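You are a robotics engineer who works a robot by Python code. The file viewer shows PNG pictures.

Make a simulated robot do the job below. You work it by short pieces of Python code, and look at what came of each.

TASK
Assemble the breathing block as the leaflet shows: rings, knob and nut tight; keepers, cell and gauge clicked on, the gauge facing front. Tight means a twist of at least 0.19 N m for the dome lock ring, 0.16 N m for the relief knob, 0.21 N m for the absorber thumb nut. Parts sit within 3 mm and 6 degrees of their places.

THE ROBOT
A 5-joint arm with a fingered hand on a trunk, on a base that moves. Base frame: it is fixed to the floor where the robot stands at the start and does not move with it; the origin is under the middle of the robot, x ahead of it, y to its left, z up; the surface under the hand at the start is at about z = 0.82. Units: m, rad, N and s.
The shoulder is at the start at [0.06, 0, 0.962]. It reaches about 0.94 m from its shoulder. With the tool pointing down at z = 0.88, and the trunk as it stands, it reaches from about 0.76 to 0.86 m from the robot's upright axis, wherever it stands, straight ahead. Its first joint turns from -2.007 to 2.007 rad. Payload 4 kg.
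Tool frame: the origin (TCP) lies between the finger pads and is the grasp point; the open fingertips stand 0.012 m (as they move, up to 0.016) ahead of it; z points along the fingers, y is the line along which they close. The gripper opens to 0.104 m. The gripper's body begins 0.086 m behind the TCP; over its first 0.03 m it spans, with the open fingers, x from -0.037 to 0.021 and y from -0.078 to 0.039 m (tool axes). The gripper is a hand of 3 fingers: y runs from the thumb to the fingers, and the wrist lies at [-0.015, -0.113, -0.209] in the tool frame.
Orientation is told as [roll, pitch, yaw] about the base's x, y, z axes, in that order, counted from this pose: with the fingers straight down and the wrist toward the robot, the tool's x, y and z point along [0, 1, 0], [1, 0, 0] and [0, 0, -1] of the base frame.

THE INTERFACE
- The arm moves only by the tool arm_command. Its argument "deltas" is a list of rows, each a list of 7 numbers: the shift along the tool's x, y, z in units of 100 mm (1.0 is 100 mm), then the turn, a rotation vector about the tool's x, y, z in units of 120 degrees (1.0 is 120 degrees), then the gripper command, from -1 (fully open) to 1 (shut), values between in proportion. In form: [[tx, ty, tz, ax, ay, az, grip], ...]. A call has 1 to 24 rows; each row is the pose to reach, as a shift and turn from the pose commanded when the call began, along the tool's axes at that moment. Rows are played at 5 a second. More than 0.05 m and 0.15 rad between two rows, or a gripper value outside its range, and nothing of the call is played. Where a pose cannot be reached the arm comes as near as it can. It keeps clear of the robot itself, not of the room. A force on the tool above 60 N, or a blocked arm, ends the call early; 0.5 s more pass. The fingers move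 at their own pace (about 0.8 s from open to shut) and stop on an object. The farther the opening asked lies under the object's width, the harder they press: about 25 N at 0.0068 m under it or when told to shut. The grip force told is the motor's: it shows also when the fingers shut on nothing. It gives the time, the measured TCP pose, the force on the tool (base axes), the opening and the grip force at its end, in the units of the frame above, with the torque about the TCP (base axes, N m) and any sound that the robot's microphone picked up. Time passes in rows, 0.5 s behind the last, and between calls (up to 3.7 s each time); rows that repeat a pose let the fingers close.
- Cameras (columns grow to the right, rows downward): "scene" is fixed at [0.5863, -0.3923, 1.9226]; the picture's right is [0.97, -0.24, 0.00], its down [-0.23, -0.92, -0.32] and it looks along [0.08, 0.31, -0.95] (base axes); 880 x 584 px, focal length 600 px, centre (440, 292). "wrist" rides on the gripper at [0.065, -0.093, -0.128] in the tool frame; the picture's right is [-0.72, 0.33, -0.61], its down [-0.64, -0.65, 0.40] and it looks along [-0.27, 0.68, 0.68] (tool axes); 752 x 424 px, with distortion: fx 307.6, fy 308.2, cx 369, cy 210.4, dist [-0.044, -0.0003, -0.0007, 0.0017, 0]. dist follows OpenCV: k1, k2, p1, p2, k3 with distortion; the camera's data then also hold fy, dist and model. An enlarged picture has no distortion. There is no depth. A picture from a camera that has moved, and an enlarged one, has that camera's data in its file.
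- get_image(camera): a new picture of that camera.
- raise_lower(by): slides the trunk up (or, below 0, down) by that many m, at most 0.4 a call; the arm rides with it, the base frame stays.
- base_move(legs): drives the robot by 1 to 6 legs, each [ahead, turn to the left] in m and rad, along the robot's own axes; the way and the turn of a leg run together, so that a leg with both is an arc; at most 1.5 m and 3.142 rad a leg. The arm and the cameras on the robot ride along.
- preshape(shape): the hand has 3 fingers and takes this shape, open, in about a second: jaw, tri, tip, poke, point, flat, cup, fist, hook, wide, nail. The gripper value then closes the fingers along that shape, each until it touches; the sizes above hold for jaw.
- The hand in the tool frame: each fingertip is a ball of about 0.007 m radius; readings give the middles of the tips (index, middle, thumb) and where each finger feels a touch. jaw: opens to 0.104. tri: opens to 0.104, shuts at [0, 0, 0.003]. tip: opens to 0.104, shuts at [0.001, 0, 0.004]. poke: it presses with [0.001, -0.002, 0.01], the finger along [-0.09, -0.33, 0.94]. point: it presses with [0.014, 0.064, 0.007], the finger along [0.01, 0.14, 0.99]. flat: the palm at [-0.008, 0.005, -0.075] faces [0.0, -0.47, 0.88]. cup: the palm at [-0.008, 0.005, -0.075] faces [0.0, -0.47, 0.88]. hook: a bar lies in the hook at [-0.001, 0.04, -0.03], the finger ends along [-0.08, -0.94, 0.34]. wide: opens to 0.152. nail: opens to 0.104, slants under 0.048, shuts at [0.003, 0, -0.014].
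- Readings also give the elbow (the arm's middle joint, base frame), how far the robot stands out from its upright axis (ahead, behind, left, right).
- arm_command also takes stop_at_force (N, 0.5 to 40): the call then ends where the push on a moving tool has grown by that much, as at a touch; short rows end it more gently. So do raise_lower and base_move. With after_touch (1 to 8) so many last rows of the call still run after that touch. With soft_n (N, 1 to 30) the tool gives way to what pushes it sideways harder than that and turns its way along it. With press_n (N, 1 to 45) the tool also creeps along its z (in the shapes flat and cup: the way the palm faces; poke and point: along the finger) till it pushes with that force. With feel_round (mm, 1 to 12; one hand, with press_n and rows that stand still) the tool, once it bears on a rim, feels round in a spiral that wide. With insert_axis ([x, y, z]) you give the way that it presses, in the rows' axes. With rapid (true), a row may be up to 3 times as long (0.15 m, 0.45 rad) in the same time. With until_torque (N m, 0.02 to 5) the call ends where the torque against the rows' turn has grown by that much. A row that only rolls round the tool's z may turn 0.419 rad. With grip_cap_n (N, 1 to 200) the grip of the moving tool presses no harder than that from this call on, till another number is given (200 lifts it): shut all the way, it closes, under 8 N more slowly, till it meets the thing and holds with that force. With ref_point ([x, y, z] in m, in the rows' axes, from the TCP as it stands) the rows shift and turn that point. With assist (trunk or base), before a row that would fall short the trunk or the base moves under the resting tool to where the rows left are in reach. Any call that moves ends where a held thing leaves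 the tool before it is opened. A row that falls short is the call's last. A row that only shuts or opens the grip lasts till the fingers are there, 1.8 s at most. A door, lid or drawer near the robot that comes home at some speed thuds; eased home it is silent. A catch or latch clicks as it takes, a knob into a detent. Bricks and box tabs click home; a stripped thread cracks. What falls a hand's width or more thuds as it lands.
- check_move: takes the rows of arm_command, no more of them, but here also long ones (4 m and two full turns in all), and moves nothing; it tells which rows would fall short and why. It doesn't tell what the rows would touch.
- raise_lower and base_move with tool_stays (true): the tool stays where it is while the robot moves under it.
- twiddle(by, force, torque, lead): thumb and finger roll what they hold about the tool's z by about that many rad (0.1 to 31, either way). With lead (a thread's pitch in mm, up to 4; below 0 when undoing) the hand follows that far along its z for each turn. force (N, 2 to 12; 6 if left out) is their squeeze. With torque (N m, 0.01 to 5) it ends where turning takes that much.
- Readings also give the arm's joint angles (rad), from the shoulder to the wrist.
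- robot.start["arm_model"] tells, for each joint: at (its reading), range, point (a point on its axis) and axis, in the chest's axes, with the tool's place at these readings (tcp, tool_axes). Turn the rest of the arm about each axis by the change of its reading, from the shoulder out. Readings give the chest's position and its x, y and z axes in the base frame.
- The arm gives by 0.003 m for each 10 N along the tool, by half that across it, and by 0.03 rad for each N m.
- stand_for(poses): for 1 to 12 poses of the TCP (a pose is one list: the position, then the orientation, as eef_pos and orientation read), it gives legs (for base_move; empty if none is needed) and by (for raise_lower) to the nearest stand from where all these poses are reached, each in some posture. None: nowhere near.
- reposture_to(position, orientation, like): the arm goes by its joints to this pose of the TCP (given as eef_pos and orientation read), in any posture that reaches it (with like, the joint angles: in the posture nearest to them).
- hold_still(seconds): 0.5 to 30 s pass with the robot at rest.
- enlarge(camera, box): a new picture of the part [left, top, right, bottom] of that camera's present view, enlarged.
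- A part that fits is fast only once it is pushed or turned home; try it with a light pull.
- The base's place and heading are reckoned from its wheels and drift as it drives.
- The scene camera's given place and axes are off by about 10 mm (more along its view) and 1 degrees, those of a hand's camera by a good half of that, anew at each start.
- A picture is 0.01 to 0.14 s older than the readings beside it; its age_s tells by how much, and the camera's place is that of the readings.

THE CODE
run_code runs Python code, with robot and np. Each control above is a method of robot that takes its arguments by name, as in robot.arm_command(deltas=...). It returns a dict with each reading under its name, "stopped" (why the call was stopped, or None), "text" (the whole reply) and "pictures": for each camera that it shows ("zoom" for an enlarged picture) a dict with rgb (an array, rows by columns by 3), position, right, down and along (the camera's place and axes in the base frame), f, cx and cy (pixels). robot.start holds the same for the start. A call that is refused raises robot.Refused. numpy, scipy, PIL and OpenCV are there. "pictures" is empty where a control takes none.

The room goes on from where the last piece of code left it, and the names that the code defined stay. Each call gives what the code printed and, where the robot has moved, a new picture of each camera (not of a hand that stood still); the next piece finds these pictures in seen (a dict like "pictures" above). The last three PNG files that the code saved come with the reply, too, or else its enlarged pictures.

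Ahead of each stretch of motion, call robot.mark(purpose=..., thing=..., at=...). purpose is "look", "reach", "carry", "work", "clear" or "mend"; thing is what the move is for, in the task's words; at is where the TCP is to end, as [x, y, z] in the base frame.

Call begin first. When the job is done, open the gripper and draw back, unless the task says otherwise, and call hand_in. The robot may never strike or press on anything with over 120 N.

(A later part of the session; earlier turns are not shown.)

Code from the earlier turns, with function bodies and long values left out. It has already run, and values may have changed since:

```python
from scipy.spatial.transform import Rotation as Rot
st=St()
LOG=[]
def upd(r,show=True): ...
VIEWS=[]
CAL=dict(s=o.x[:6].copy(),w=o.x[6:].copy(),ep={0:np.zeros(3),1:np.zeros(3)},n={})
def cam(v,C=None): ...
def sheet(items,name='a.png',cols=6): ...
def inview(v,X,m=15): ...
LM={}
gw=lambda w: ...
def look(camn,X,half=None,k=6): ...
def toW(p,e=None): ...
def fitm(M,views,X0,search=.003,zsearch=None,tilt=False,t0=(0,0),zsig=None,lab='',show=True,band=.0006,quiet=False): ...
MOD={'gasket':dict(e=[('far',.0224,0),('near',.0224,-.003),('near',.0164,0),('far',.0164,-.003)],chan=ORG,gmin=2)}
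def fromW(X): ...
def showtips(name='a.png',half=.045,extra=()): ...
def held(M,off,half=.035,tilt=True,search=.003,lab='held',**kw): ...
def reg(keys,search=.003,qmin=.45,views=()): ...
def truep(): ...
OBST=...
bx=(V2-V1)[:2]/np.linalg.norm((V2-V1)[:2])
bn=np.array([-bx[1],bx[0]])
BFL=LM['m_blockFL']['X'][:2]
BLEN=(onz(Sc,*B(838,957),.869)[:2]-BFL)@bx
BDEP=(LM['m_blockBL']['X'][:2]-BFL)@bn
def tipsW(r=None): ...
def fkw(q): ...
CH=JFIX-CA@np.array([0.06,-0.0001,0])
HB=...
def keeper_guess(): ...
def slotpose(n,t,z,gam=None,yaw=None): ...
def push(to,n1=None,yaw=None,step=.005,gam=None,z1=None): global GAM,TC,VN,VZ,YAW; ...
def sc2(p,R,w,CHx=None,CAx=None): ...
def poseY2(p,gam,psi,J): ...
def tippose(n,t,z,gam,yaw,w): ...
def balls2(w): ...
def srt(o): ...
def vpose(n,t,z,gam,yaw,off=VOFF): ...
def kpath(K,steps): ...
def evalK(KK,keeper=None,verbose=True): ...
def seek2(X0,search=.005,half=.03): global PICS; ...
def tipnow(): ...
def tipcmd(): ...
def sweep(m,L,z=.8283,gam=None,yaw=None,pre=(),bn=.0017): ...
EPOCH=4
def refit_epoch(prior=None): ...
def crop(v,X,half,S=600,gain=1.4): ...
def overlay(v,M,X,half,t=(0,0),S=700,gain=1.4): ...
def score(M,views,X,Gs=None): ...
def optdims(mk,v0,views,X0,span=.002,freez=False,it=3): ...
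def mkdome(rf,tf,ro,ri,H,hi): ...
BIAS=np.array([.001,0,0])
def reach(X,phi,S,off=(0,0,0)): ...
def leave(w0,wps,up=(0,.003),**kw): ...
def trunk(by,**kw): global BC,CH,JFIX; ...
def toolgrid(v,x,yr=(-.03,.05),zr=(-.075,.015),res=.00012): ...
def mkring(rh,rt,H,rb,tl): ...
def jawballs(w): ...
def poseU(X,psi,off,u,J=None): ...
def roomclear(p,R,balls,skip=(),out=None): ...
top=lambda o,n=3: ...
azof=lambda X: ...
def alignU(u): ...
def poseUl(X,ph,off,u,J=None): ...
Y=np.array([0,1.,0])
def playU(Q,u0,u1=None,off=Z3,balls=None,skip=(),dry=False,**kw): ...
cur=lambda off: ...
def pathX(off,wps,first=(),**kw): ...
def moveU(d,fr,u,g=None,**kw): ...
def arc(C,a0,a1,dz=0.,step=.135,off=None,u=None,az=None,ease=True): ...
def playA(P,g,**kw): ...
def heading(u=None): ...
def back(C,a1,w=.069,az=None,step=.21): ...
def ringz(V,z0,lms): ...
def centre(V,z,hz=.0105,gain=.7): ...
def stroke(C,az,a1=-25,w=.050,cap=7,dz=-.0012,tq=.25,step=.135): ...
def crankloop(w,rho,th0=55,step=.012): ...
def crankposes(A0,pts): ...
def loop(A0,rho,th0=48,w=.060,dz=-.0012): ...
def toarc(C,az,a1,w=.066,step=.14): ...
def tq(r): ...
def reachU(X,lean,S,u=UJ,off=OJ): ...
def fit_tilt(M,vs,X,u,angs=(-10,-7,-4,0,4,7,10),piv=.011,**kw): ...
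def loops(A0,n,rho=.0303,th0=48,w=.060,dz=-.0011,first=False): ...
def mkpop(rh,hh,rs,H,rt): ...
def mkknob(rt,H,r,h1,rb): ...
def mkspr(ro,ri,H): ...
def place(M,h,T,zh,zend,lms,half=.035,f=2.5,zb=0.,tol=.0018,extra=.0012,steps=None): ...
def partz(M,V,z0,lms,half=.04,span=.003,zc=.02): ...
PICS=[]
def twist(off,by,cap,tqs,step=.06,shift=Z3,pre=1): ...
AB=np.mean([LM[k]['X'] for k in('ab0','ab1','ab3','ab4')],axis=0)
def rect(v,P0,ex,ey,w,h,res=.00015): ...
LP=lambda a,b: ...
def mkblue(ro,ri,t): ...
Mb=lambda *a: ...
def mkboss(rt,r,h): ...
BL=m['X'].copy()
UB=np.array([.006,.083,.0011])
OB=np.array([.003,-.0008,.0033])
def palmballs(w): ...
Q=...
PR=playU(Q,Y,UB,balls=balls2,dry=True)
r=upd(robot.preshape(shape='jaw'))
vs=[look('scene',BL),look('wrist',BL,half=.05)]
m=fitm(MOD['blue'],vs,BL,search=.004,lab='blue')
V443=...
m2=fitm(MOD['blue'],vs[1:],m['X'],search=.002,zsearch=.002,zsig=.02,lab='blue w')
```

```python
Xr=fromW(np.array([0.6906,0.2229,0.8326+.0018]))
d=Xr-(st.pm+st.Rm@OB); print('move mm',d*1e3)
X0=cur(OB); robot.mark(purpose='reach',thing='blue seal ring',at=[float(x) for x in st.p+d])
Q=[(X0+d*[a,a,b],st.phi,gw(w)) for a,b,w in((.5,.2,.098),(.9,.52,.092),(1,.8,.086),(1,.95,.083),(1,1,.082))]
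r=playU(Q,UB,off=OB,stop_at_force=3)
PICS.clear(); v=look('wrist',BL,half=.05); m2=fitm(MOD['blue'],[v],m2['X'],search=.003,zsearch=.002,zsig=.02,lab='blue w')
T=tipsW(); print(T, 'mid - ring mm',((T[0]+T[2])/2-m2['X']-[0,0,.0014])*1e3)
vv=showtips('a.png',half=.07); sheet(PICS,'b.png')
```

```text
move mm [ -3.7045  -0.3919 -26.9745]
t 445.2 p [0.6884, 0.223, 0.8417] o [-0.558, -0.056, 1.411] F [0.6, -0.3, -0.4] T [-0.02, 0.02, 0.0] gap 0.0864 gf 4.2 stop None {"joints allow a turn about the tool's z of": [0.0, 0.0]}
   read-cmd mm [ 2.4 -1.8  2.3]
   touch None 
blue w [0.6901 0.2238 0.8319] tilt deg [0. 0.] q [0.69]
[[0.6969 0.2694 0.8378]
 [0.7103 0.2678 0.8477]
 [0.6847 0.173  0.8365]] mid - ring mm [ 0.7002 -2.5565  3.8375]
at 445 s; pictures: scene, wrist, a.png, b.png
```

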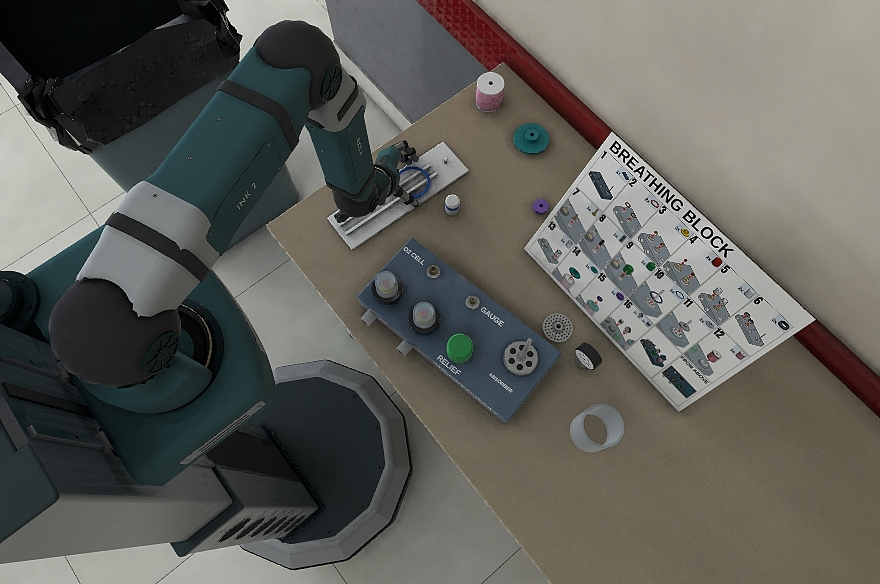

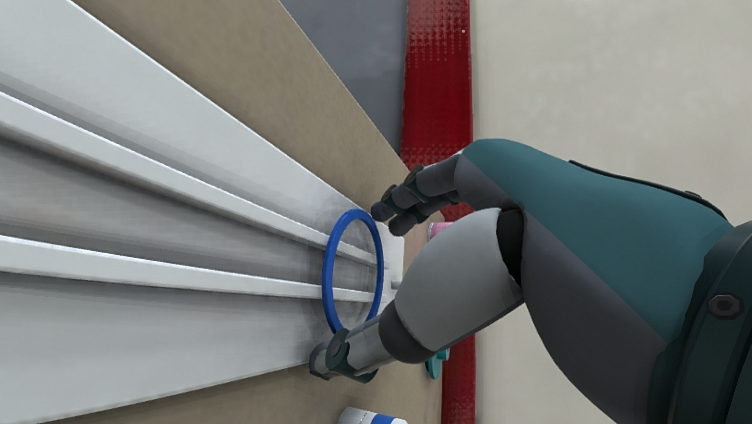

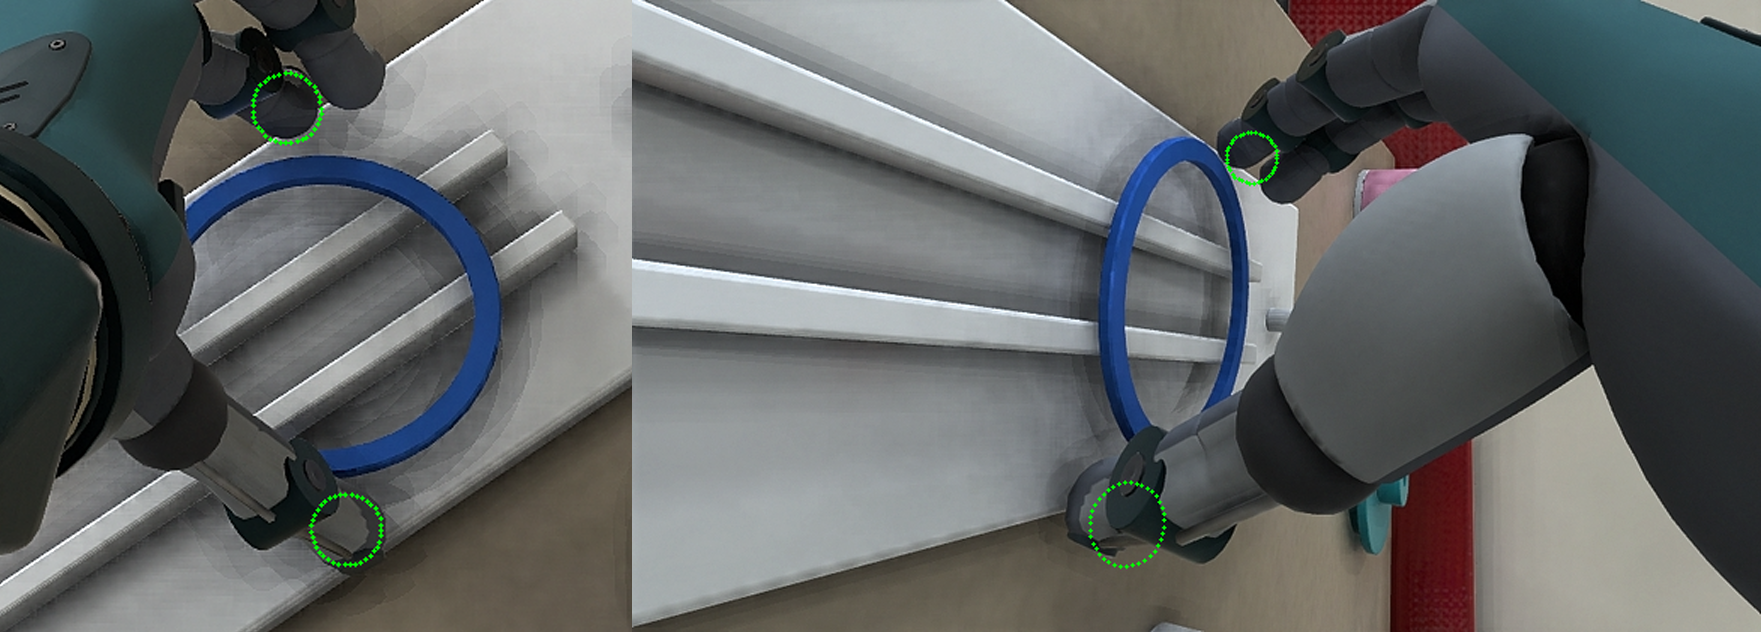

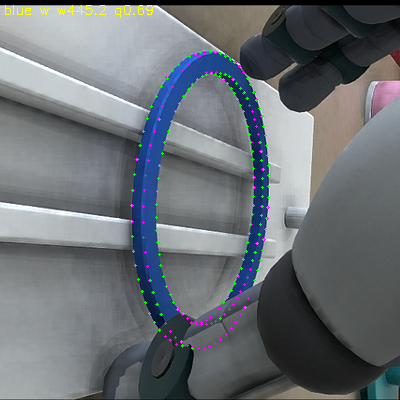

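```python
r=robot.get_image(camera='wrist'); print(r['text'][:1500])
```

```text
taken
at 445 s; pictures: none, as the robot has not moved
```

```python
r=upd(robot.hold_still(seconds=.5)); print(r['fingertips'],r.get('touch'),np.round((st.pm-st.p)*1e3,1))
PICS.clear(); v=look('wrist',BL,half=.05); m2=fitm(MOD['blue'],[v],m2['X'],search=.003,zsearch=.002,zsig=.02,lab='blue w'); ms=fitm(MOD['blue'],[look('scene',BL)],BL,search=.003,lab='blue s')
T=tipsW(); print(T, 'mid - ring mm',((T[0]+T[2])/2-m2['X']-[0,0,.0014])*1e3)
vv=showtips('a.png',half=.06)
```

```text
t 445.7 p [0.6883, 0.223, 0.8419] o [-0.558, -0.056, 1.411] F [-0.5, 0.3, 0.8] T [0.0, 0.03, -0.01] gap 0.0839 gf 6.3 stop None {'mean force': [-0.32, -0.27, 0.08], 'touch': [[0.0055, 0.0393, 0.0055], None, [0.0021, -0.0409, 0.0076]]}
[[0.0063, 0.0452, 0.0056], [-0.0101, 0.0475, 0.0046], [0.0003, -0.0422, 0.0041]] [[0.0055, 0.0393, 0.0055], None, [0.0021, -0.0409, 0.0076]] [ 2.3 -1.8  2.5]
blue w [0.6898 0.2263 0.8322] tilt deg [0. 0.] q [0.63]
blue s [0.6917 0.2253 0.8334] tilt deg [0. 0.] q [0.57]
[[0.6964 0.2671 0.8364]
 [0.7099 0.2666 0.846 ]
 [0.686  0.1801 0.8359]] mid - ring mm [ 1.4835 -2.7414  2.5643]
at 446 s; pictures: scene, wrist, a.png
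```

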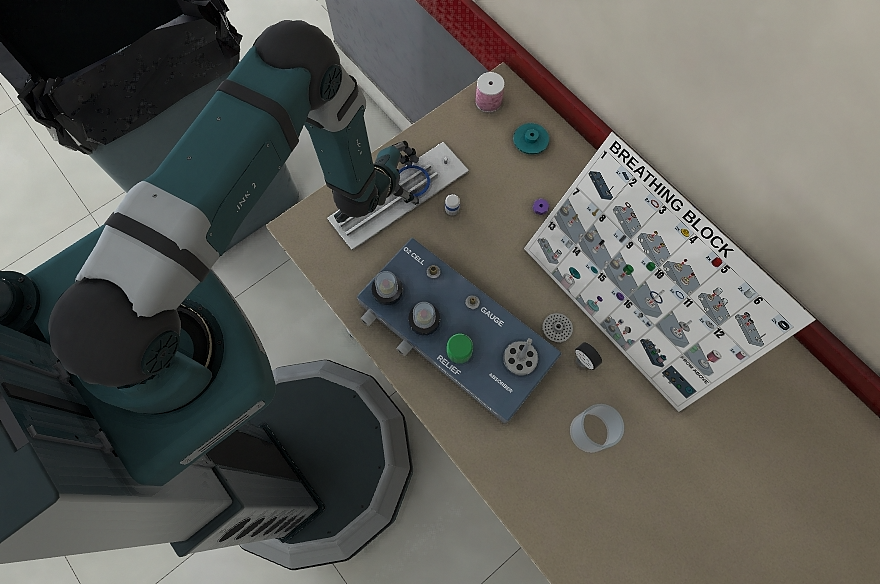

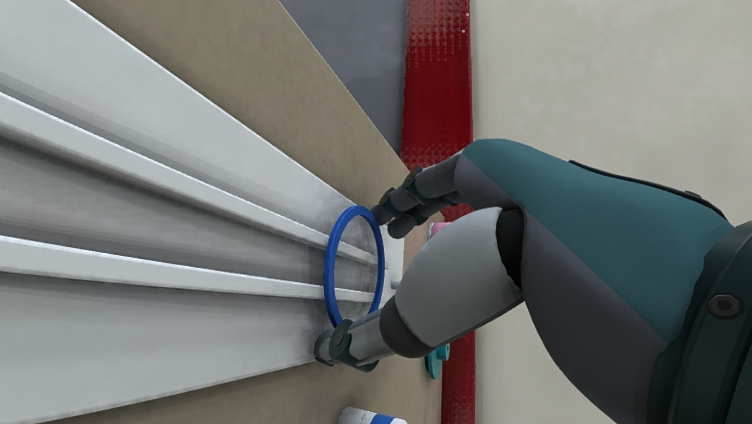

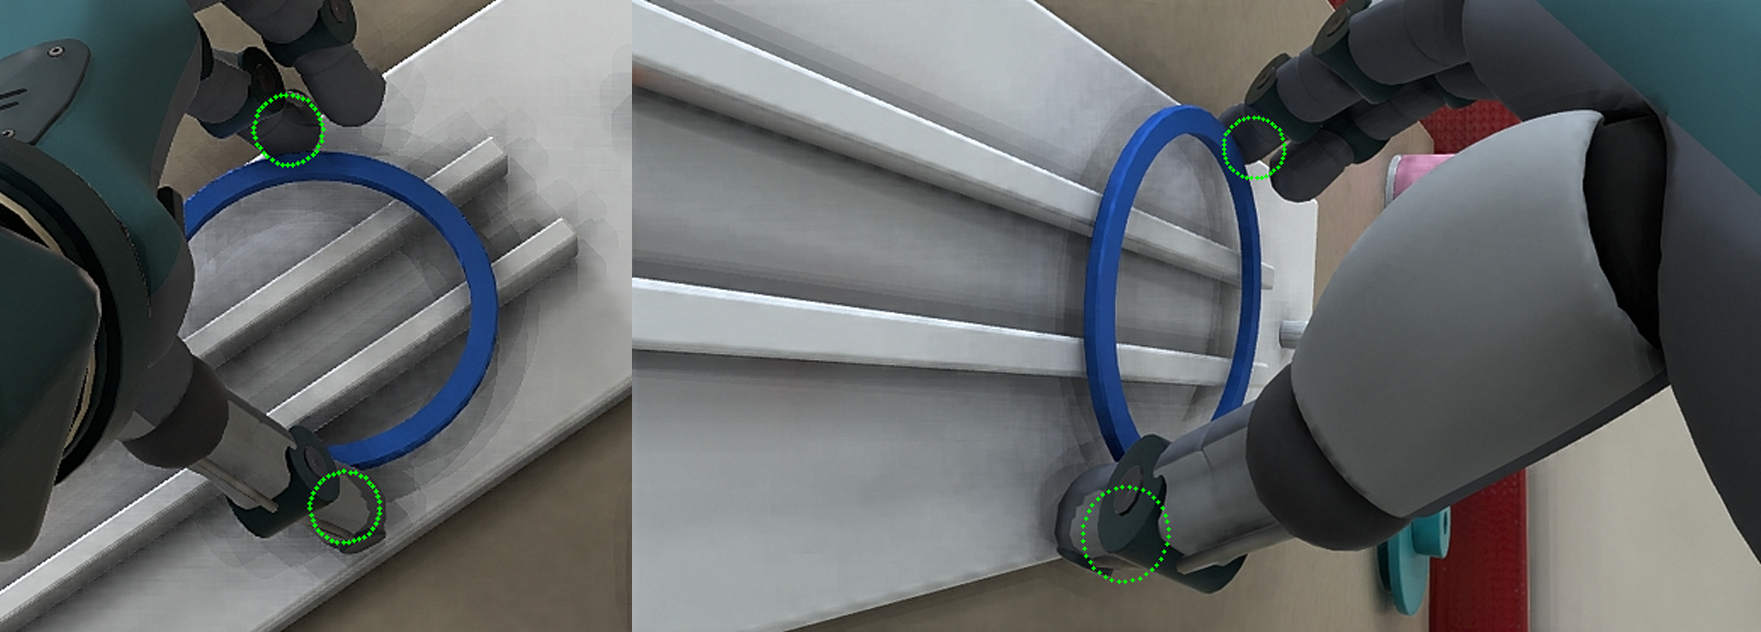

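```python
X0=cur(OB); robot.mark(purpose='carry',thing='blue seal ring',at=[float(x) for x in st.p+[0,0,.035]])
Q=[(X0+[0,0,z],st.phi,gw(.074)) for z in(0,.003,.009,.02,.035)]
r=playU(Q,UB,off=OB,grip_cap_n=6); print(r['fingertips'])
PICS.clear(); h,vs=held('blue',OB+st.R.T@[0,0,-.0014],half=.05,search=.004); sheet(PICS,'a.png')
print('ring centre in tool',st.Rm.T@(fromW(h['X'])-st.pm))
```

```text
t 447.2 p [0.6886, 0.2264, 0.8749] o [-0.558, -0.058, 1.411] F [0.5, -1.0, 0.9] T [0.0, -0.02, -0.02] gap 0.0755 gf 6.0 stop None {'touch': [[0.0049, 0.0392, 0.0048], None, [0.0011, -0.0348, 0.0034]], "joints allow a turn about the tool's z of": [0.0, 0.0]}
   read-cmd mm [2.6 1.6 0.5]
   touch [[0.0049, 0.0392, 0.0048], None, [0.0011, -0.0348, 0.0034]] 
[[0.0053, 0.0442, 0.0039], [-0.0121, 0.0417, 0.0039], [0.0003, -0.0406, 0.004]]
held [0.6905 0.2255 0.8701] tilt deg [0.6 0.8] q [0.45 0.62]
ring centre in tool [ 0.0035 -0.0001  0.0035]
at 447 s; pictures: scene, wrist, a.png
```

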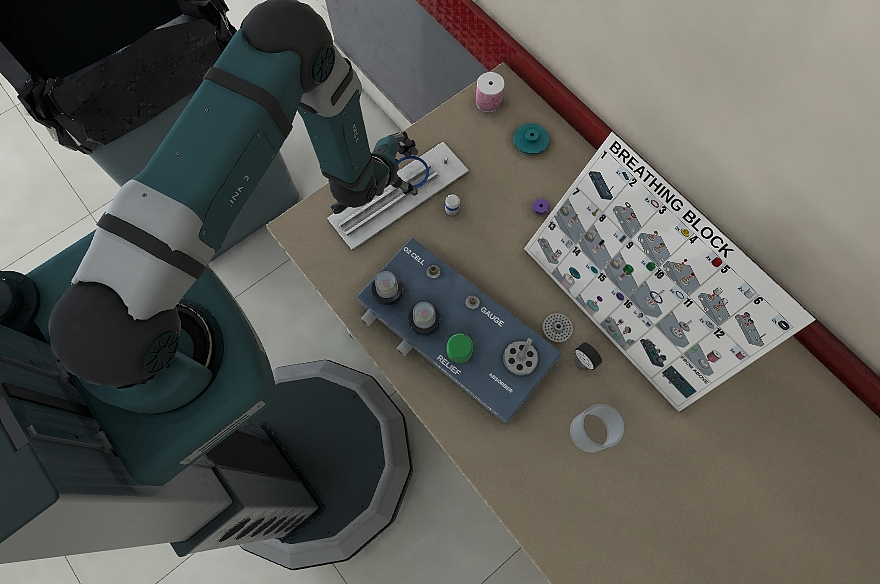

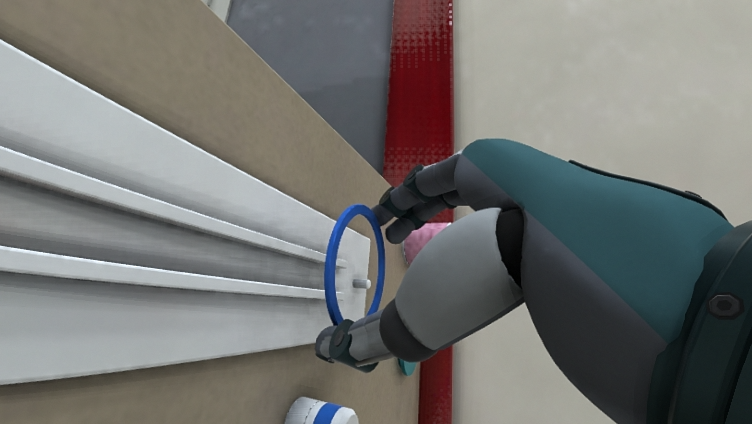

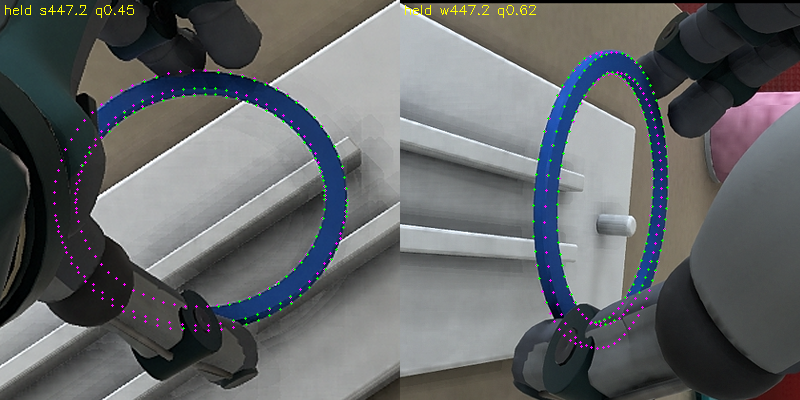

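```python
OR=np.array([0.0035,-0.0001,0.0035])   # ring's bottom centre in the tool
A=fromW(np.r_[AB[:2],0]); X0=cur(OR)
wps=[(X0+[.004,-.03,.05],None,None),(np.r_[A[:2]+[-.012,.085],1.012],None,None),(np.r_[A[:2],1.014],None,None),(np.r_[A[:2],.96],None,None),(np.r_[A[:2],.892],None,None)]
Q=pathX(OR,wps,vmax=.034)
PR=playU(Q,UB,off=OR,balls=lambda w:palmballs(.073),dry=True)
for (X,ph,g),(p,R) in zip(Q,PR):
    W=toW(X)[0]; o=roomclear(p,R,palmballs(.073)); print(np.round(W,3),'rod r',round(np.hypot(*(W-AB)[:2]),3),top(o,3))
```

```text
20 rows, clear [(0.01, 'boss', 'ttip'), (0.013, 'rod', 'pr4'), (0.015, 'block', 'ttip'), (0.027, 'relief', 't4')]
[0.689 0.216 0.883] rod r 0.425 [(0.06, 'cell', 'ttip'), (0.067, 'table', 't2'), (0.079, 'block', 't2')]
[0.692 0.198 0.908] rod r 0.407 [(0.07, 'cell', 'ttip'), (0.076, 'block', 'ttip'), (0.092, 'table', 't2')]
[0.698 0.172 0.925] rod r 0.381 [(0.069, 'block', 'ttip'), (0.081, 'cell', 'ttip'), (0.102, 'v1', 'cam')]
[0.705 0.143 0.935] rod r 0.351 [(0.068, 'block', 'ttip'), (0.081, 'cell', 'itip'), (0.093, 'cellport', 'ttip')]
[0.713 0.114 0.944] rod r 0.321 [(0.071, 'block', 'ttip'), (0.077, 'cellport', 'ttip'), (0.082, 'cell', 'itip')]
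[0.721 0.085 0.952] rod r 0.291 [(0.068, 'cellport', 'ttip'), (0.076, 'block', 'ttip'), (0.086, 'v1', 'cam')]
[0.729 0.056 0.961] rod r 0.261 [(0.071, 'cellport', 'ttip'), (0.084, 'block', 'ttip'), (0.089, 'v1', 'cam')]
[0.736 0.027 0.97 ] rod r 0.231 [(0.081, 'cellport', 'ttip'), (0.089, 'v2', 't2'), (0.092, 'block', 'ttip')]
[ 0.744 -0.002  0.978] rod r 0.201 [(0.084, 'v2', 't2'), (0.089, 'gport', 'ttip'), (0.099, 'cellport', 'ttip')]
[ 0.752 -0.031  0.987] rod r 0.171 [(0.085, 'v2', 'ttip'), (0.093, 'gport', 'ttip'), (0.096, 'relief', 'ttip')]
[ 0.76  -0.06   0.996] rod r 0.141 [(0.088, 'relief', 'ttip'), (0.094, 'v2', 'ttip'), (0.103, 'gport', 'ttip')]
[ 0.768 -0.089  1.004] rod r 0.111 [(0.079, 'rod', 'ttip'), (0.087, 'relief', 'ttip'), (0.108, 'v2', 'ttip')]
[ 0.774 -0.119  1.01 ] rod r 0.08 [(0.056, 'rod', 'ttip'), (0.09, 'relief', 'ttip'), (0.124, 'v2', 't2')]
[ 0.779 -0.15   1.013] rod r 0.049 [(0.037, 'rod', 'ttip'), (0.094, 'relief', 'ttip'), (0.126, 'boss', 'ttip')]
[ 0.783 -0.18   1.011] rod r 0.018 [(0.031, 'rod', 'ttip'), (0.099, 'relief', 'ttip'), (0.123, 'boss', 'ttip')]
[ 0.786 -0.198  0.988] rod r 0.0 [(0.033, 'rod', 'ttip'), (0.089, 'relief', 'ttip'), (0.101, 'boss', 'ttip')]
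[ 0.786 -0.198  0.957] rod r 0.0 [(0.029, 'rod', 'm3'), (0.067, 'relief', 't2'), (0.07, 'boss', 'ttip')]
[ 0.786 -0.198  0.926] rod r 0.0 [(0.021, 'rod', 'mcp'), (0.04, 'boss', 'ttip'), (0.047, 'relief', 't3')]
[ 0.786 -0.198  0.903] rod r 0.0 [(0.013, 'rod', 'pr4'), (0.019, 'boss', 'ttip'), (0.026, 'block', 'ttip')]
[ 0.786 -0.198  0.892] rod r 0.0 [(0.01, 'boss', 'ttip'), (0.013, 'rod', 'pr4'), (0.015, 'block', 'ttip')]
at 447 s; pictures: none, as the robot has not moved
```

```python
robot.mark(purpose='carry',thing='blue seal ring',at=[float(x) for x in PR[-1][0]])
r=playU(Q,UB,off=OR,grip_cap_n=6)
PICS.clear(); reg(['ab0','ab1','ab2','ab3','ab4','sieve','gport','gfl'])
X=toW(truep()+st.Rm@OR)[0]; vs=[look('scene',X),look('wrist',X,half=.05)]
h=fitm(MOD['blue'],vs,X,search=.003,tilt=True,lab='ring'); print('ring - boss mm',(h['X']-AB)*1e3)
sheet(PICS,'a.png',cols=5)
```

```text
t 451.6 p [0.787, -0.198, 0.8965] o [-0.561, -0.053, 0.536] F [0.7, 0.2, -0.1] T [0.02, -0.01, 0.02] gap 0.0737 gf 0.6 stop None {'touch': [[0.0052, 0.037, 0.0035], None, [0.0011, -0.0358, 0.0029]], "joints allow a turn about the tool's z of": [0.0, 0.0]}
   read-cmd mm [ 0.3 -0.8 -0.3]
   touch [[0.0052, 0.037, 0.0035], None, [0.0011, -0.0358, 0.0029]] 
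reg [-0.1 -0.1 -0.  -0.3 -0.1  0.1] [('ab0', np.float64(0.01)), ('ab1', np.float64(0.07)), ('ab2', np.float64(0.03)), ('ab3', np.float64(0.03)), ('ab4', np.float64(0.07)), ('gfl', np.float64(0.02))]
  true-cmd mm [ 0.2 -0.9 -0.4]
ring [ 0.7855 -0.199   0.8912] tilt deg [0.6 0.4] q [0.63 0.71]
ring - boss mm [-0.2004 -0.7752 11.4011]
at 452 s; pictures: scene, wrist, a.png
```

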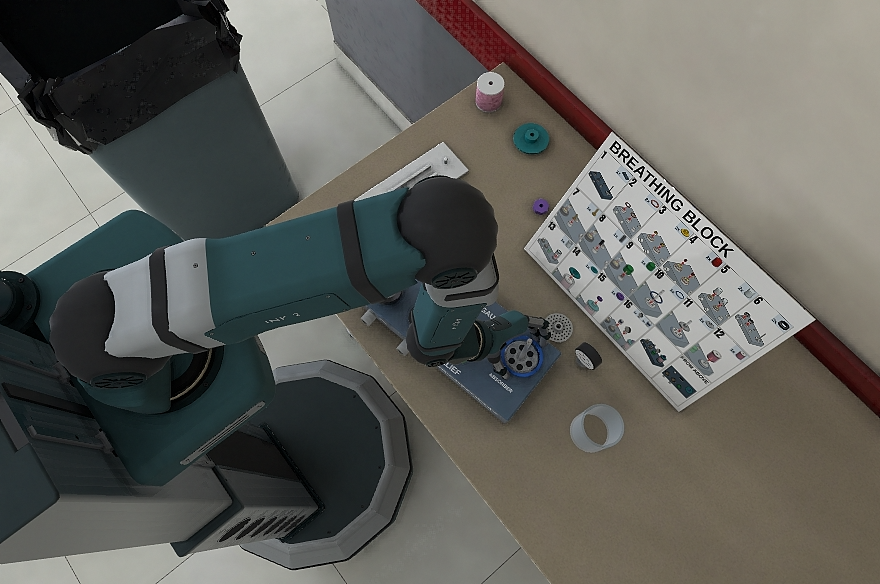

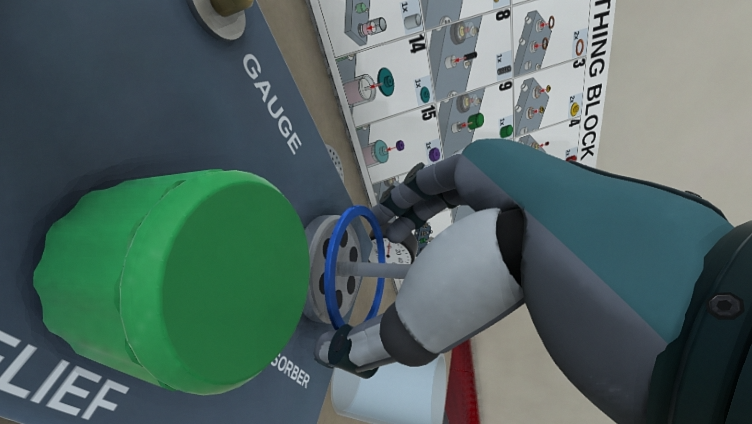

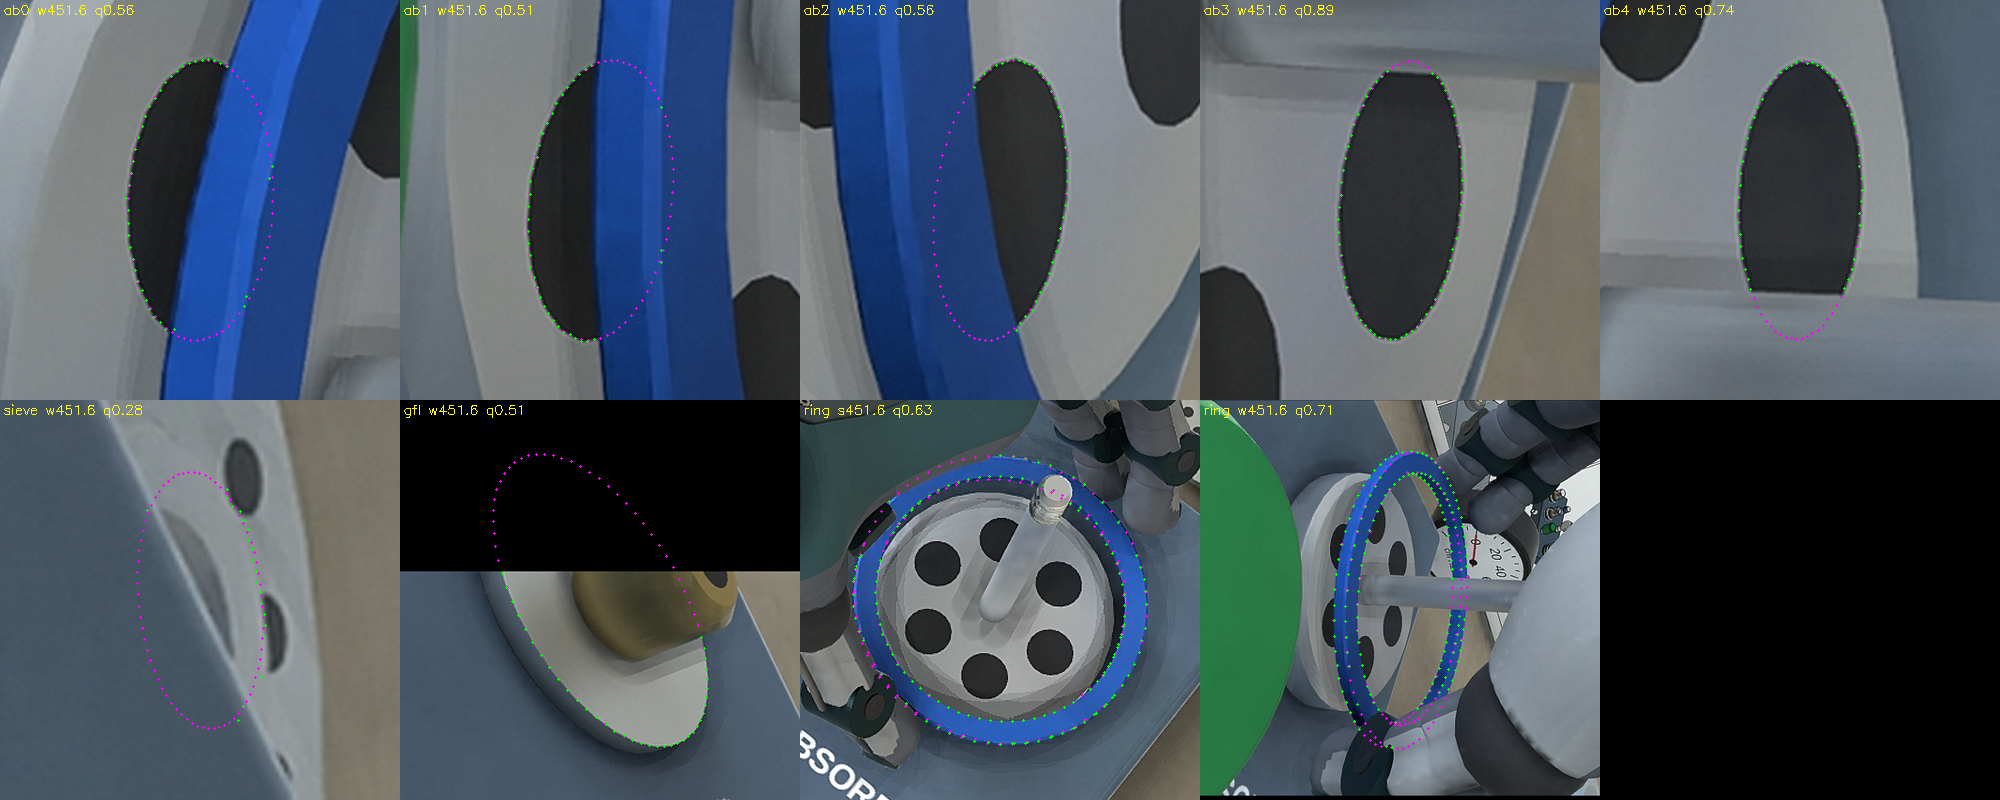

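```python
d=np.r_[(AB-h['X'])[:2],0]; X0=cur(OR); D=h['X'][2]-.8778
robot.mark(purpose='carry',thing='blue seal ring',at=[float(x) for x in st.p+d-[0,0,D]])
Q=[(X0+d*a-[0,0,z],st.phi,gw(.070)) for a,z in((.8,.003),(1,.0075),(1,.0105),(1,.0125),(1,D))]
r=playU(Q,UB,off=OR,grip_cap_n=6,stop_at_force=2.5)
PICS.clear(); reg(['ab0','ab1','ab2','ab3','ab4']); PICS.clear()
X=toW(truep()+st.Rm@OR)[0]; vs=[look('scene',X),look('wrist',X,half=.05)]
h=fitm(MOD['blue'],vs,X,search=.002,tilt=True,lab='ring'); print('ring - boss mm',(h['X']-AB)*1e3)
sheet(PICS+[('w',crop(vs[1],X,.045,S=400))],'a.png',cols=5)
```

```text
t 453.1 p [0.7866, -0.1982, 0.8835] o [-0.56, -0.053, 0.536] F [-0.1, 0.2, -0.3] T [0.03, -0.03, 0.02] gap 0.0694 gf 0.9 stop None {'touch': [[0.0041, 0.0379, 0.0041], None, [0.0004, -0.0363, 0.0028]], "joints allow a turn about the tool's z of": [0.0, 0.0]}
   read-cmd mm [-0.3 -1.8  0.1]
   touch [[0.0041, 0.0379, 0.0041], None, [0.0004, -0.0363, 0.0028]] 
reg [ 0.5 -0.4  0.1 -0.   0.  -0.1] [('ab2', np.float64(0.04)), ('ab3', np.float64(0.01)), ('ab4', np.float64(0.04))]
  true-cmd mm [ 0.2 -2.1  0.2]
ring [ 0.7863 -0.1978  0.8789] tilt deg [0.7 0.6] q [0.62 0.47]
ring - boss mm [ 0.6055  0.4653 -0.9107]
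at 453 s; pictures: scene, wrist, a.png
```

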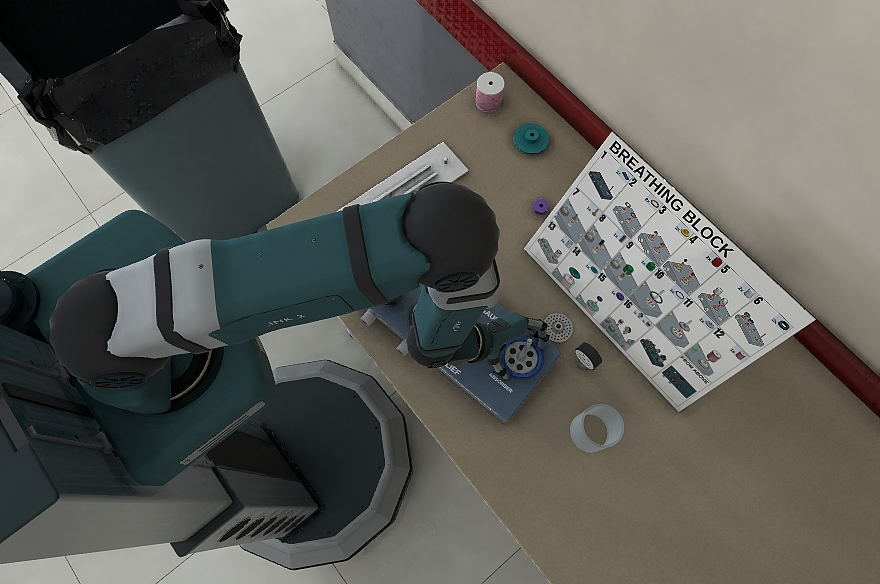

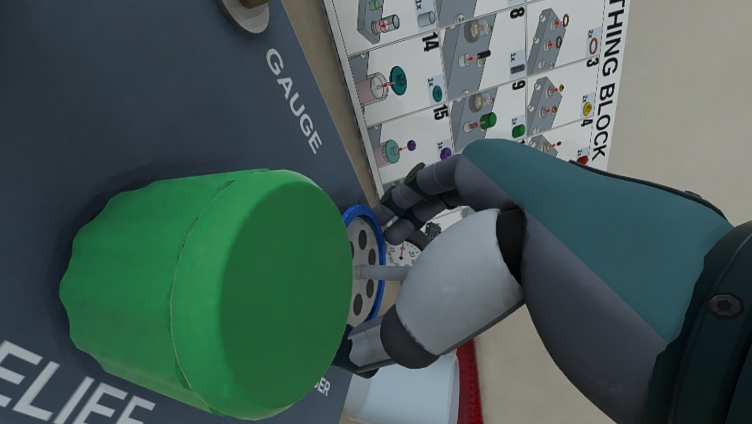

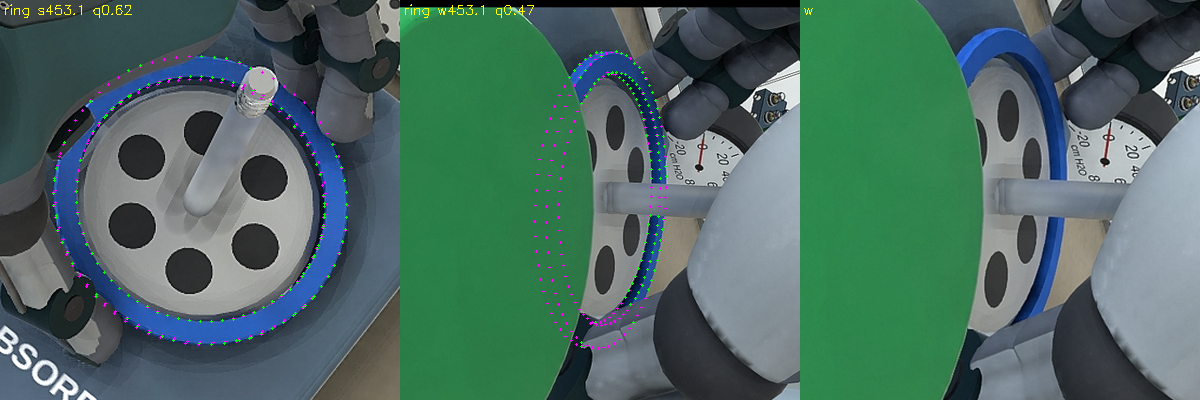

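```python
PICS.clear()
SV=np.r_[LM['sieve']['X'][:2],.820]
def mks(R,t,rh,h,ri): return dict(e=[('all',ri,h),('far',rh,h),('all',R,t),('near',rh,t),('side',rh,t+.001,h-.001),('near',R,0)],gmin=.8)
wv=[v for v in VIEWS if v['cam']=='wrist' and ((SV-cam(v)['position'])@cam(v)['along'])>0 and inview(v,SV,60)]
print([(v['t'],round(v['f']),round(float(np.linalg.norm(SV-cam(v)['position'])),2)) for v in wv])
sheet([(str(v['t']),crop(v,SV+[0,0,.005],.04,S=330)) for v in wv[-18:]],'a.png')
US=np.array([.006,.0304,.001]); OS=np.array([.003,-.0005,.0035])
for lean in(-20,-26,-30,-34,-38,-42):
    ok,p,R,q,_=reachU(SV+[0,0,.0095],lean,CH[2],US,OS); o=roomclear(p,R,palmballs(.026),skip=('sieve',))
    ok2,p2,R2,q2,_=reachU(np.r_[AB[:2],.8895],lean,CH[2],US,OS); o2=roomclear(p2,R2,[b for b in palmballs(.015) if 'tip' not in b[0]],skip=('boss',))
    print(lean,ok,top(o,4),'|',ok2,top(o2,3))
```

```text
[(11.6, 970, 0.78), (11.6, 1452, 0.78), (23.4, 1731, 0.49), (25.1, 1727, 0.49), (34.9, 1020, 0.44), (34.9, 852, 0.44), (36.4, 1023, 0.44), (50.4, 1740, 0.51), (52.3, 1729, 0.5), (57.3, 1676, 0.35), (57.3, 1676, 0.35), (57.3, 1283, 0.35), (86.8, 1748, 0.51), (107.4, 1764, 0.6), (109.0, 1679, 0.61), (109.0, 1681, 0.61), (173.3, 1826, 0.45), (173.3, 1828, 0.45), (174.0, 1828, 0.44), (175.4, 1828, 0.44), (176.5, 1826, 0.44), (177.6, 1831, 0.44), (187.2, 1828, 0.45), (187.2, 872, 0.45), (188.4, 1828, 0.44), (188.4, 871, 0.44), (190.3, 1831, 0.44), (190.3, 872, 0.44), (202.4, 1777, 0.51), (202.4, 1784, 0.51), (228.8, 1807, 0.47), (294.1, 720, 0.45), (295.2, 723, 0.45), (297.9, 722, 0.44), (297.9, 905, 0.44), (304.3, 901, 0.44), (436.9, 556, 0.36), (451.6, 1823, 0.29)]
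-20 True [(-0.007, 'block', 't3'), (-0.001, 'rod', 'blk'), (0.014, 'table', 't2'), (0.018, 'boss', 't4')] | True [(-0.004, 'rod', 'pr4'), (0.025, 'block', 't2'), (0.032, 'relief', 't4')]
-26 True [(-0.009, 'block', 't3'), (0.006, 'rod', 'blk'), (0.009, 'gport', 'cam'), (0.013, 'table', 't2')] | True [(0.005, 'rod', 'pr6'), (0.024, 'block', 't2'), (0.026, 'relief', 't4')]
-30 True [(-0.011, 'block', 't3'), (0.006, 'gport', 'cam'), (0.01, 'rod', 'blk'), (0.011, 'boss', 't4')] | True [(0.007, 'rod', 'm2'), (0.022, 'relief', 't4'), (0.023, 'block', 't2')]
-34 True [(-0.012, 'block', 't3'), (0.007, 'gport', 'cam'), (0.008, 'boss', 't4'), (0.012, 'table', 't2')] | True [(0.006, 'rod', 'm2'), (0.018, 'relief', 't4'), (0.019, 'v2', 'cam')]
-38 True [(-0.013, 'block', 't3'), (0.006, 'boss', 't4'), (0.011, 'table', 't2'), (0.012, 'gport', 'cam')] | True [(0.006, 'rod', 'm2'), (0.013, 'relief', 't4'), (0.017, 'v2', 'cam')]
-42 True [(-0.021, 'block', 'cam'), (0.004, 'boss', 't4'), (0.006, 'relief', 'blk'), (0.01, 'table', 't2')] | True [(0.006, 'rod', 'm2'), (0.008, 'relief', 't4'), (0.019, 'v2', 'cam')]
at 453 s; pictures: a.png
```

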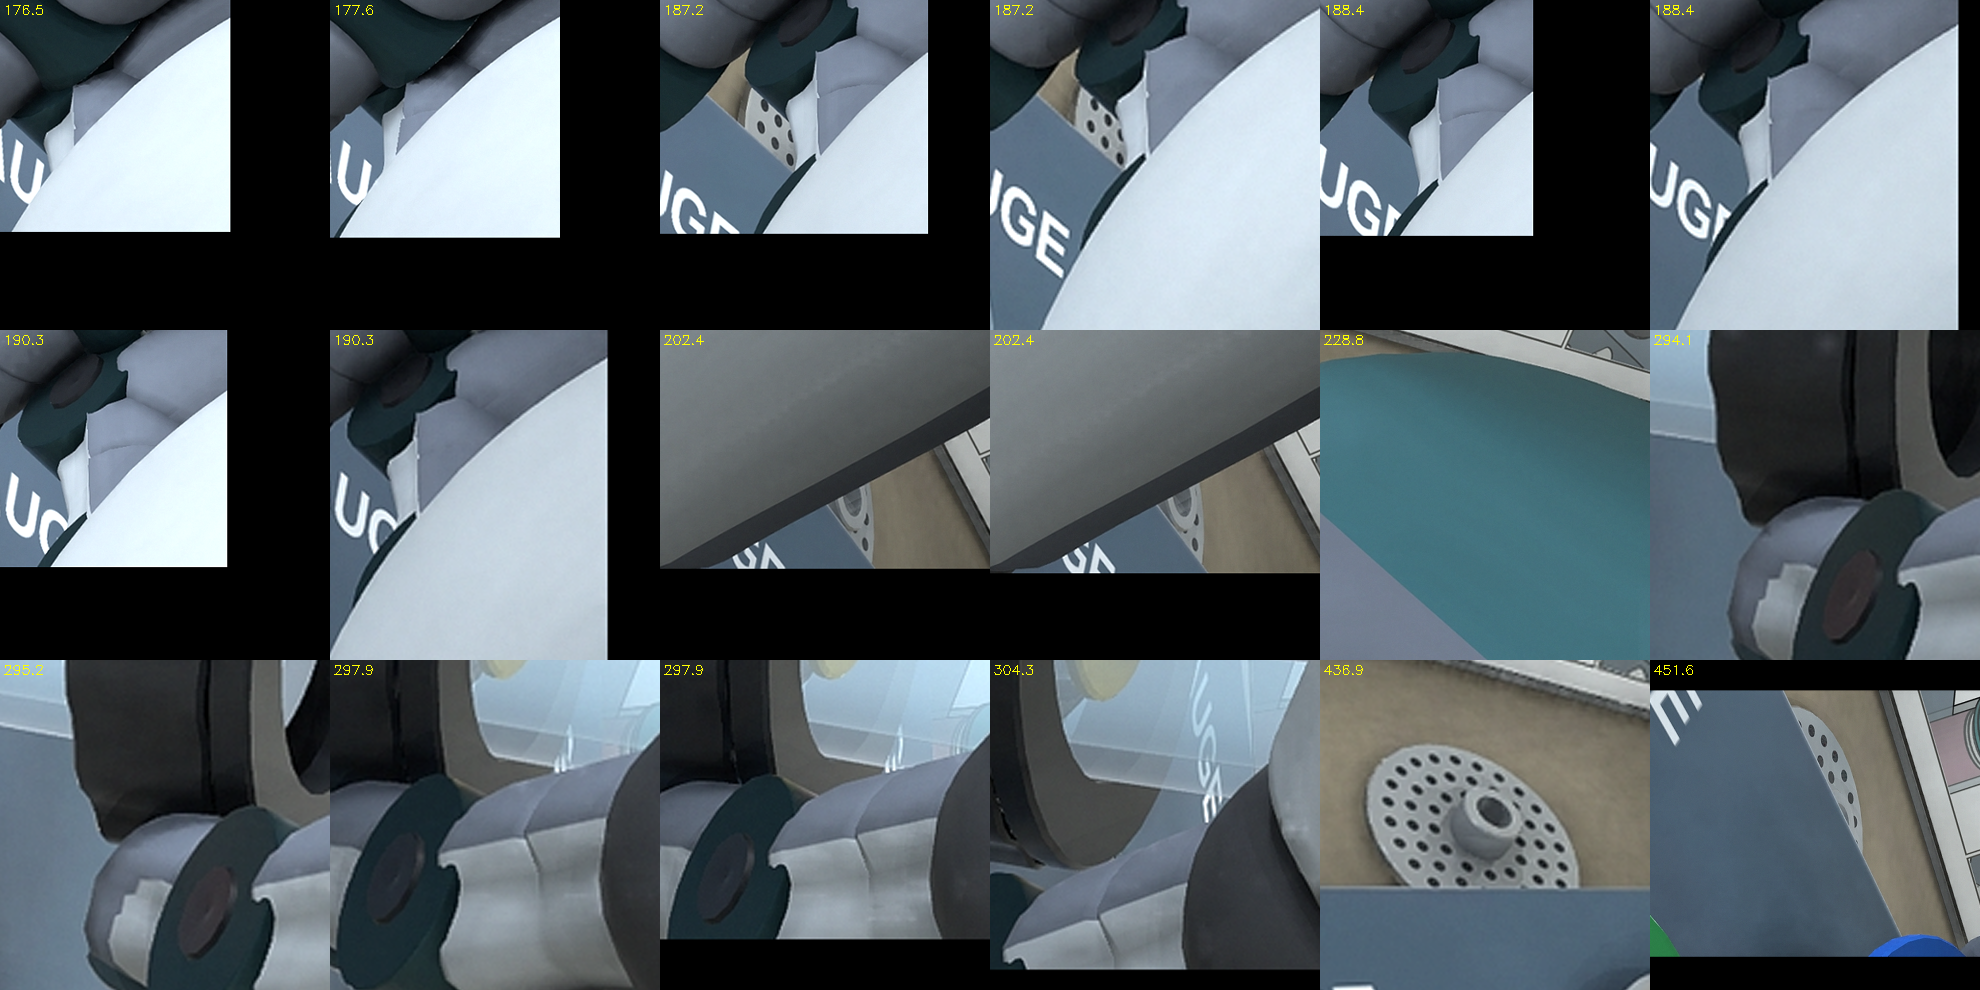

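```python
for r_ in LOG:
    if 'fingertips' in r_ and r_['t']>380 and r_['t']<443: print(r_['t'],r_['finger_gap'],r_['fingertips'])
print(HB)
print('sieve from block back edge',(SV[:2]-BFL)@bn-BDEP,'along',(SV[:2]-BFL)@bx,BLEN)
def tipballs(w): return balls2(w)+[('mtip',(-.012,.0,-.034),.009),('mmid',(-.012,.016,-.033),.010),('p1',(-.002,.003,-.098),.026),('p2',(-.002,-.028,-.105),.028)]+[('pr%d'%i,(-.022,y,z),.011) for i,(y,z) in enumerate([(y,z) for y in(-.04,-.02,0,.02) for z in(-.09,-.11)])]
OT=np.array([.0005,-.002,.0035])
for lean in(-10,0,5,10,15,20,25,30,35,40):
    ok,p,R,q,_=reachU(SV+[0,0,.0095],lean,CH[2],Y,OT); o=roomclear(p,R,tipballs(.026),skip=('sieve',))
    ok2,p2,R2,q2,_=reachU(np.r_[AB[:2],.8895],lean,CH[2],Y,OT); o2=roomclear(p2,R2,[b for b in tipballs(.015) if b[0] not in('itip','ttip')],skip=('boss',))
    print(lean,ok,top(o,4),'|',ok2,top(o2,3))
```

```text
386.3 0.0424 [[0.0102, 0.0278, 0.0041], [-0.0088, -0.0036, -0.0505], [-0.011, -0.0322, 0.0029]]
434.9 0.0361 [[-0.0003, 0.0241, 0.004], [-0.0078, -0.002, -0.0592], [-0.0001, -0.0308, 0.0032]]
436.9 0.0352 [[0.0006, 0.0235, 0.004], [-0.0078, -0.002, -0.0592], [-0.0047, -0.0306, 0.0029]]
442.5 0.1038 [[0.0005, 0.0581, 0.0015], [-0.0087, -0.0043, -0.0475], [-0.0003, -0.0585, 0.0022]]
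[('itip', (0.001, 0.007, 0.004), 0.008), ('i2', (0.003, 0.016, -0.015), 0.01), ('i3', (0.005, 0.026, -0.04), 0.012), ('mcp', (0.008, 0.027, -0.08), 0.014), ('mcp2', (-0.02, 0.027, -0.08), 0.014), ('back', (-0.008, 0.005, -0.11), 0.025), ('ttip', (0, -0.008, 0.003), 0.009), ('t3', (0, -0.035, -0.045), 0.015), ('t4', (0, -0.053, -0.085), 0.024), ('ring', (-0.015, -0.065, -0.145), 0.038), ('blk', (-0.015, -0.083, -0.168), 0.045), ('wrist', (np.float64(-0.015062964601341655), np.float64(-0.11346500458814623), np.float64(-0.20925188130870104)), 0.039), ('cam', (0.07, -0.1, -0.135), 0.024)]
sieve from block back edge 0.048497340291824176 along 0.32021838677833214 0.35493557490429317
-10 True [(-0.002, 'rod', 'blk'), (0.002, 'block', 't3'), (0.017, 'table', 't2'), (0.028, 'boss', 't4')] | True [(-0.014, 'rod', 'p1'), (0.027, 'block', 't2'), (0.04, 'relief', 't3')]
0 True [(-0.011, 'rod', 'blk'), (0.004, 'block', 't3'), (0.017, 'table', 't2'), (0.018, 'gauge', 'mcp2')] | True [(-0.024, 'rod', 'p1'), (0.027, 'block', 't2'), (0.04, 'relief', 't3')]
5 True [(-0.017, 'rod', 'blk'), (0.004, 'block', 't3'), (0.009, 'gauge', 'mcp2'), (0.017, 'table', 't2')] | True [(-0.018, 'rod', 'p1'), (0.027, 'block', 't2'), (0.04, 'relief', 't3')]
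10 True [(-0.023, 'rod', 'blk'), (0.003, 'block', 't3'), (0.003, 'gauge', 'mcp2'), (0.017, 'table', 't2')] | True [(-0.009, 'rod', 'p1'), (0.027, 'block', 't2'), (0.039, 'relief', 't3')]
15 True [(-0.027, 'rod', 'blk'), (-0.001, 'gauge', 'mcp2'), (0.002, 'block', 't3'), (0.016, 'table', 't2')] | True [(-0.001, 'rod', 'p1'), (0.026, 'block', 't2'), (0.037, 'relief', 't3')]
20 True [(-0.027, 'rod', 'blk'), (-0.005, 'gauge', 'mcp2'), (0.001, 'block', 't3'), (0.016, 'table', 't2')] | True [(0.007, 'rod', 't2'), (0.026, 'block', 't2'), (0.036, 'relief', 't3')]
25 True [(-0.025, 'rod', 'ring'), (-0.008, 'gauge', 'mpip'), (-0.001, 'block', 't3'), (0.014, 'boss', 't4')] | True [(0.008, 'rod', 't2'), (0.025, 'block', 't2'), (0.033, 'relief', 't3')]
30 True [(-0.025, 'rod', 'ring'), (-0.008, 'gauge', 'mpip'), (-0.002, 'block', 't3'), (0.008, 'boss', 'pr0')] | True [(0.008, 'rod', 't2'), (0.024, 'block', 't2'), (0.03, 'relief', 't4')]
35 True [(-0.021, 'rod', 'ring'), (-0.007, 'gauge', 'mpip'), (-0.004, 'block', 't3'), (0.002, 'boss', 'pr0')] | True [(0.009, 'rod', 't2'), (0.023, 'block', 't2'), (0.025, 'relief', 't4')]
40 True [(-0.015, 'rod', 'ring'), (-0.005, 'block', 't3'), (-0.005, 'gauge', 'mpip'), (-0.004, 'boss', 'pr2')] | True [(0.01, 'rod', 't2'), (0.019, 'relief', 't4'), (0.022, 'block', 't2')]
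at 453 s; pictures: none, as the robot has not moved
```

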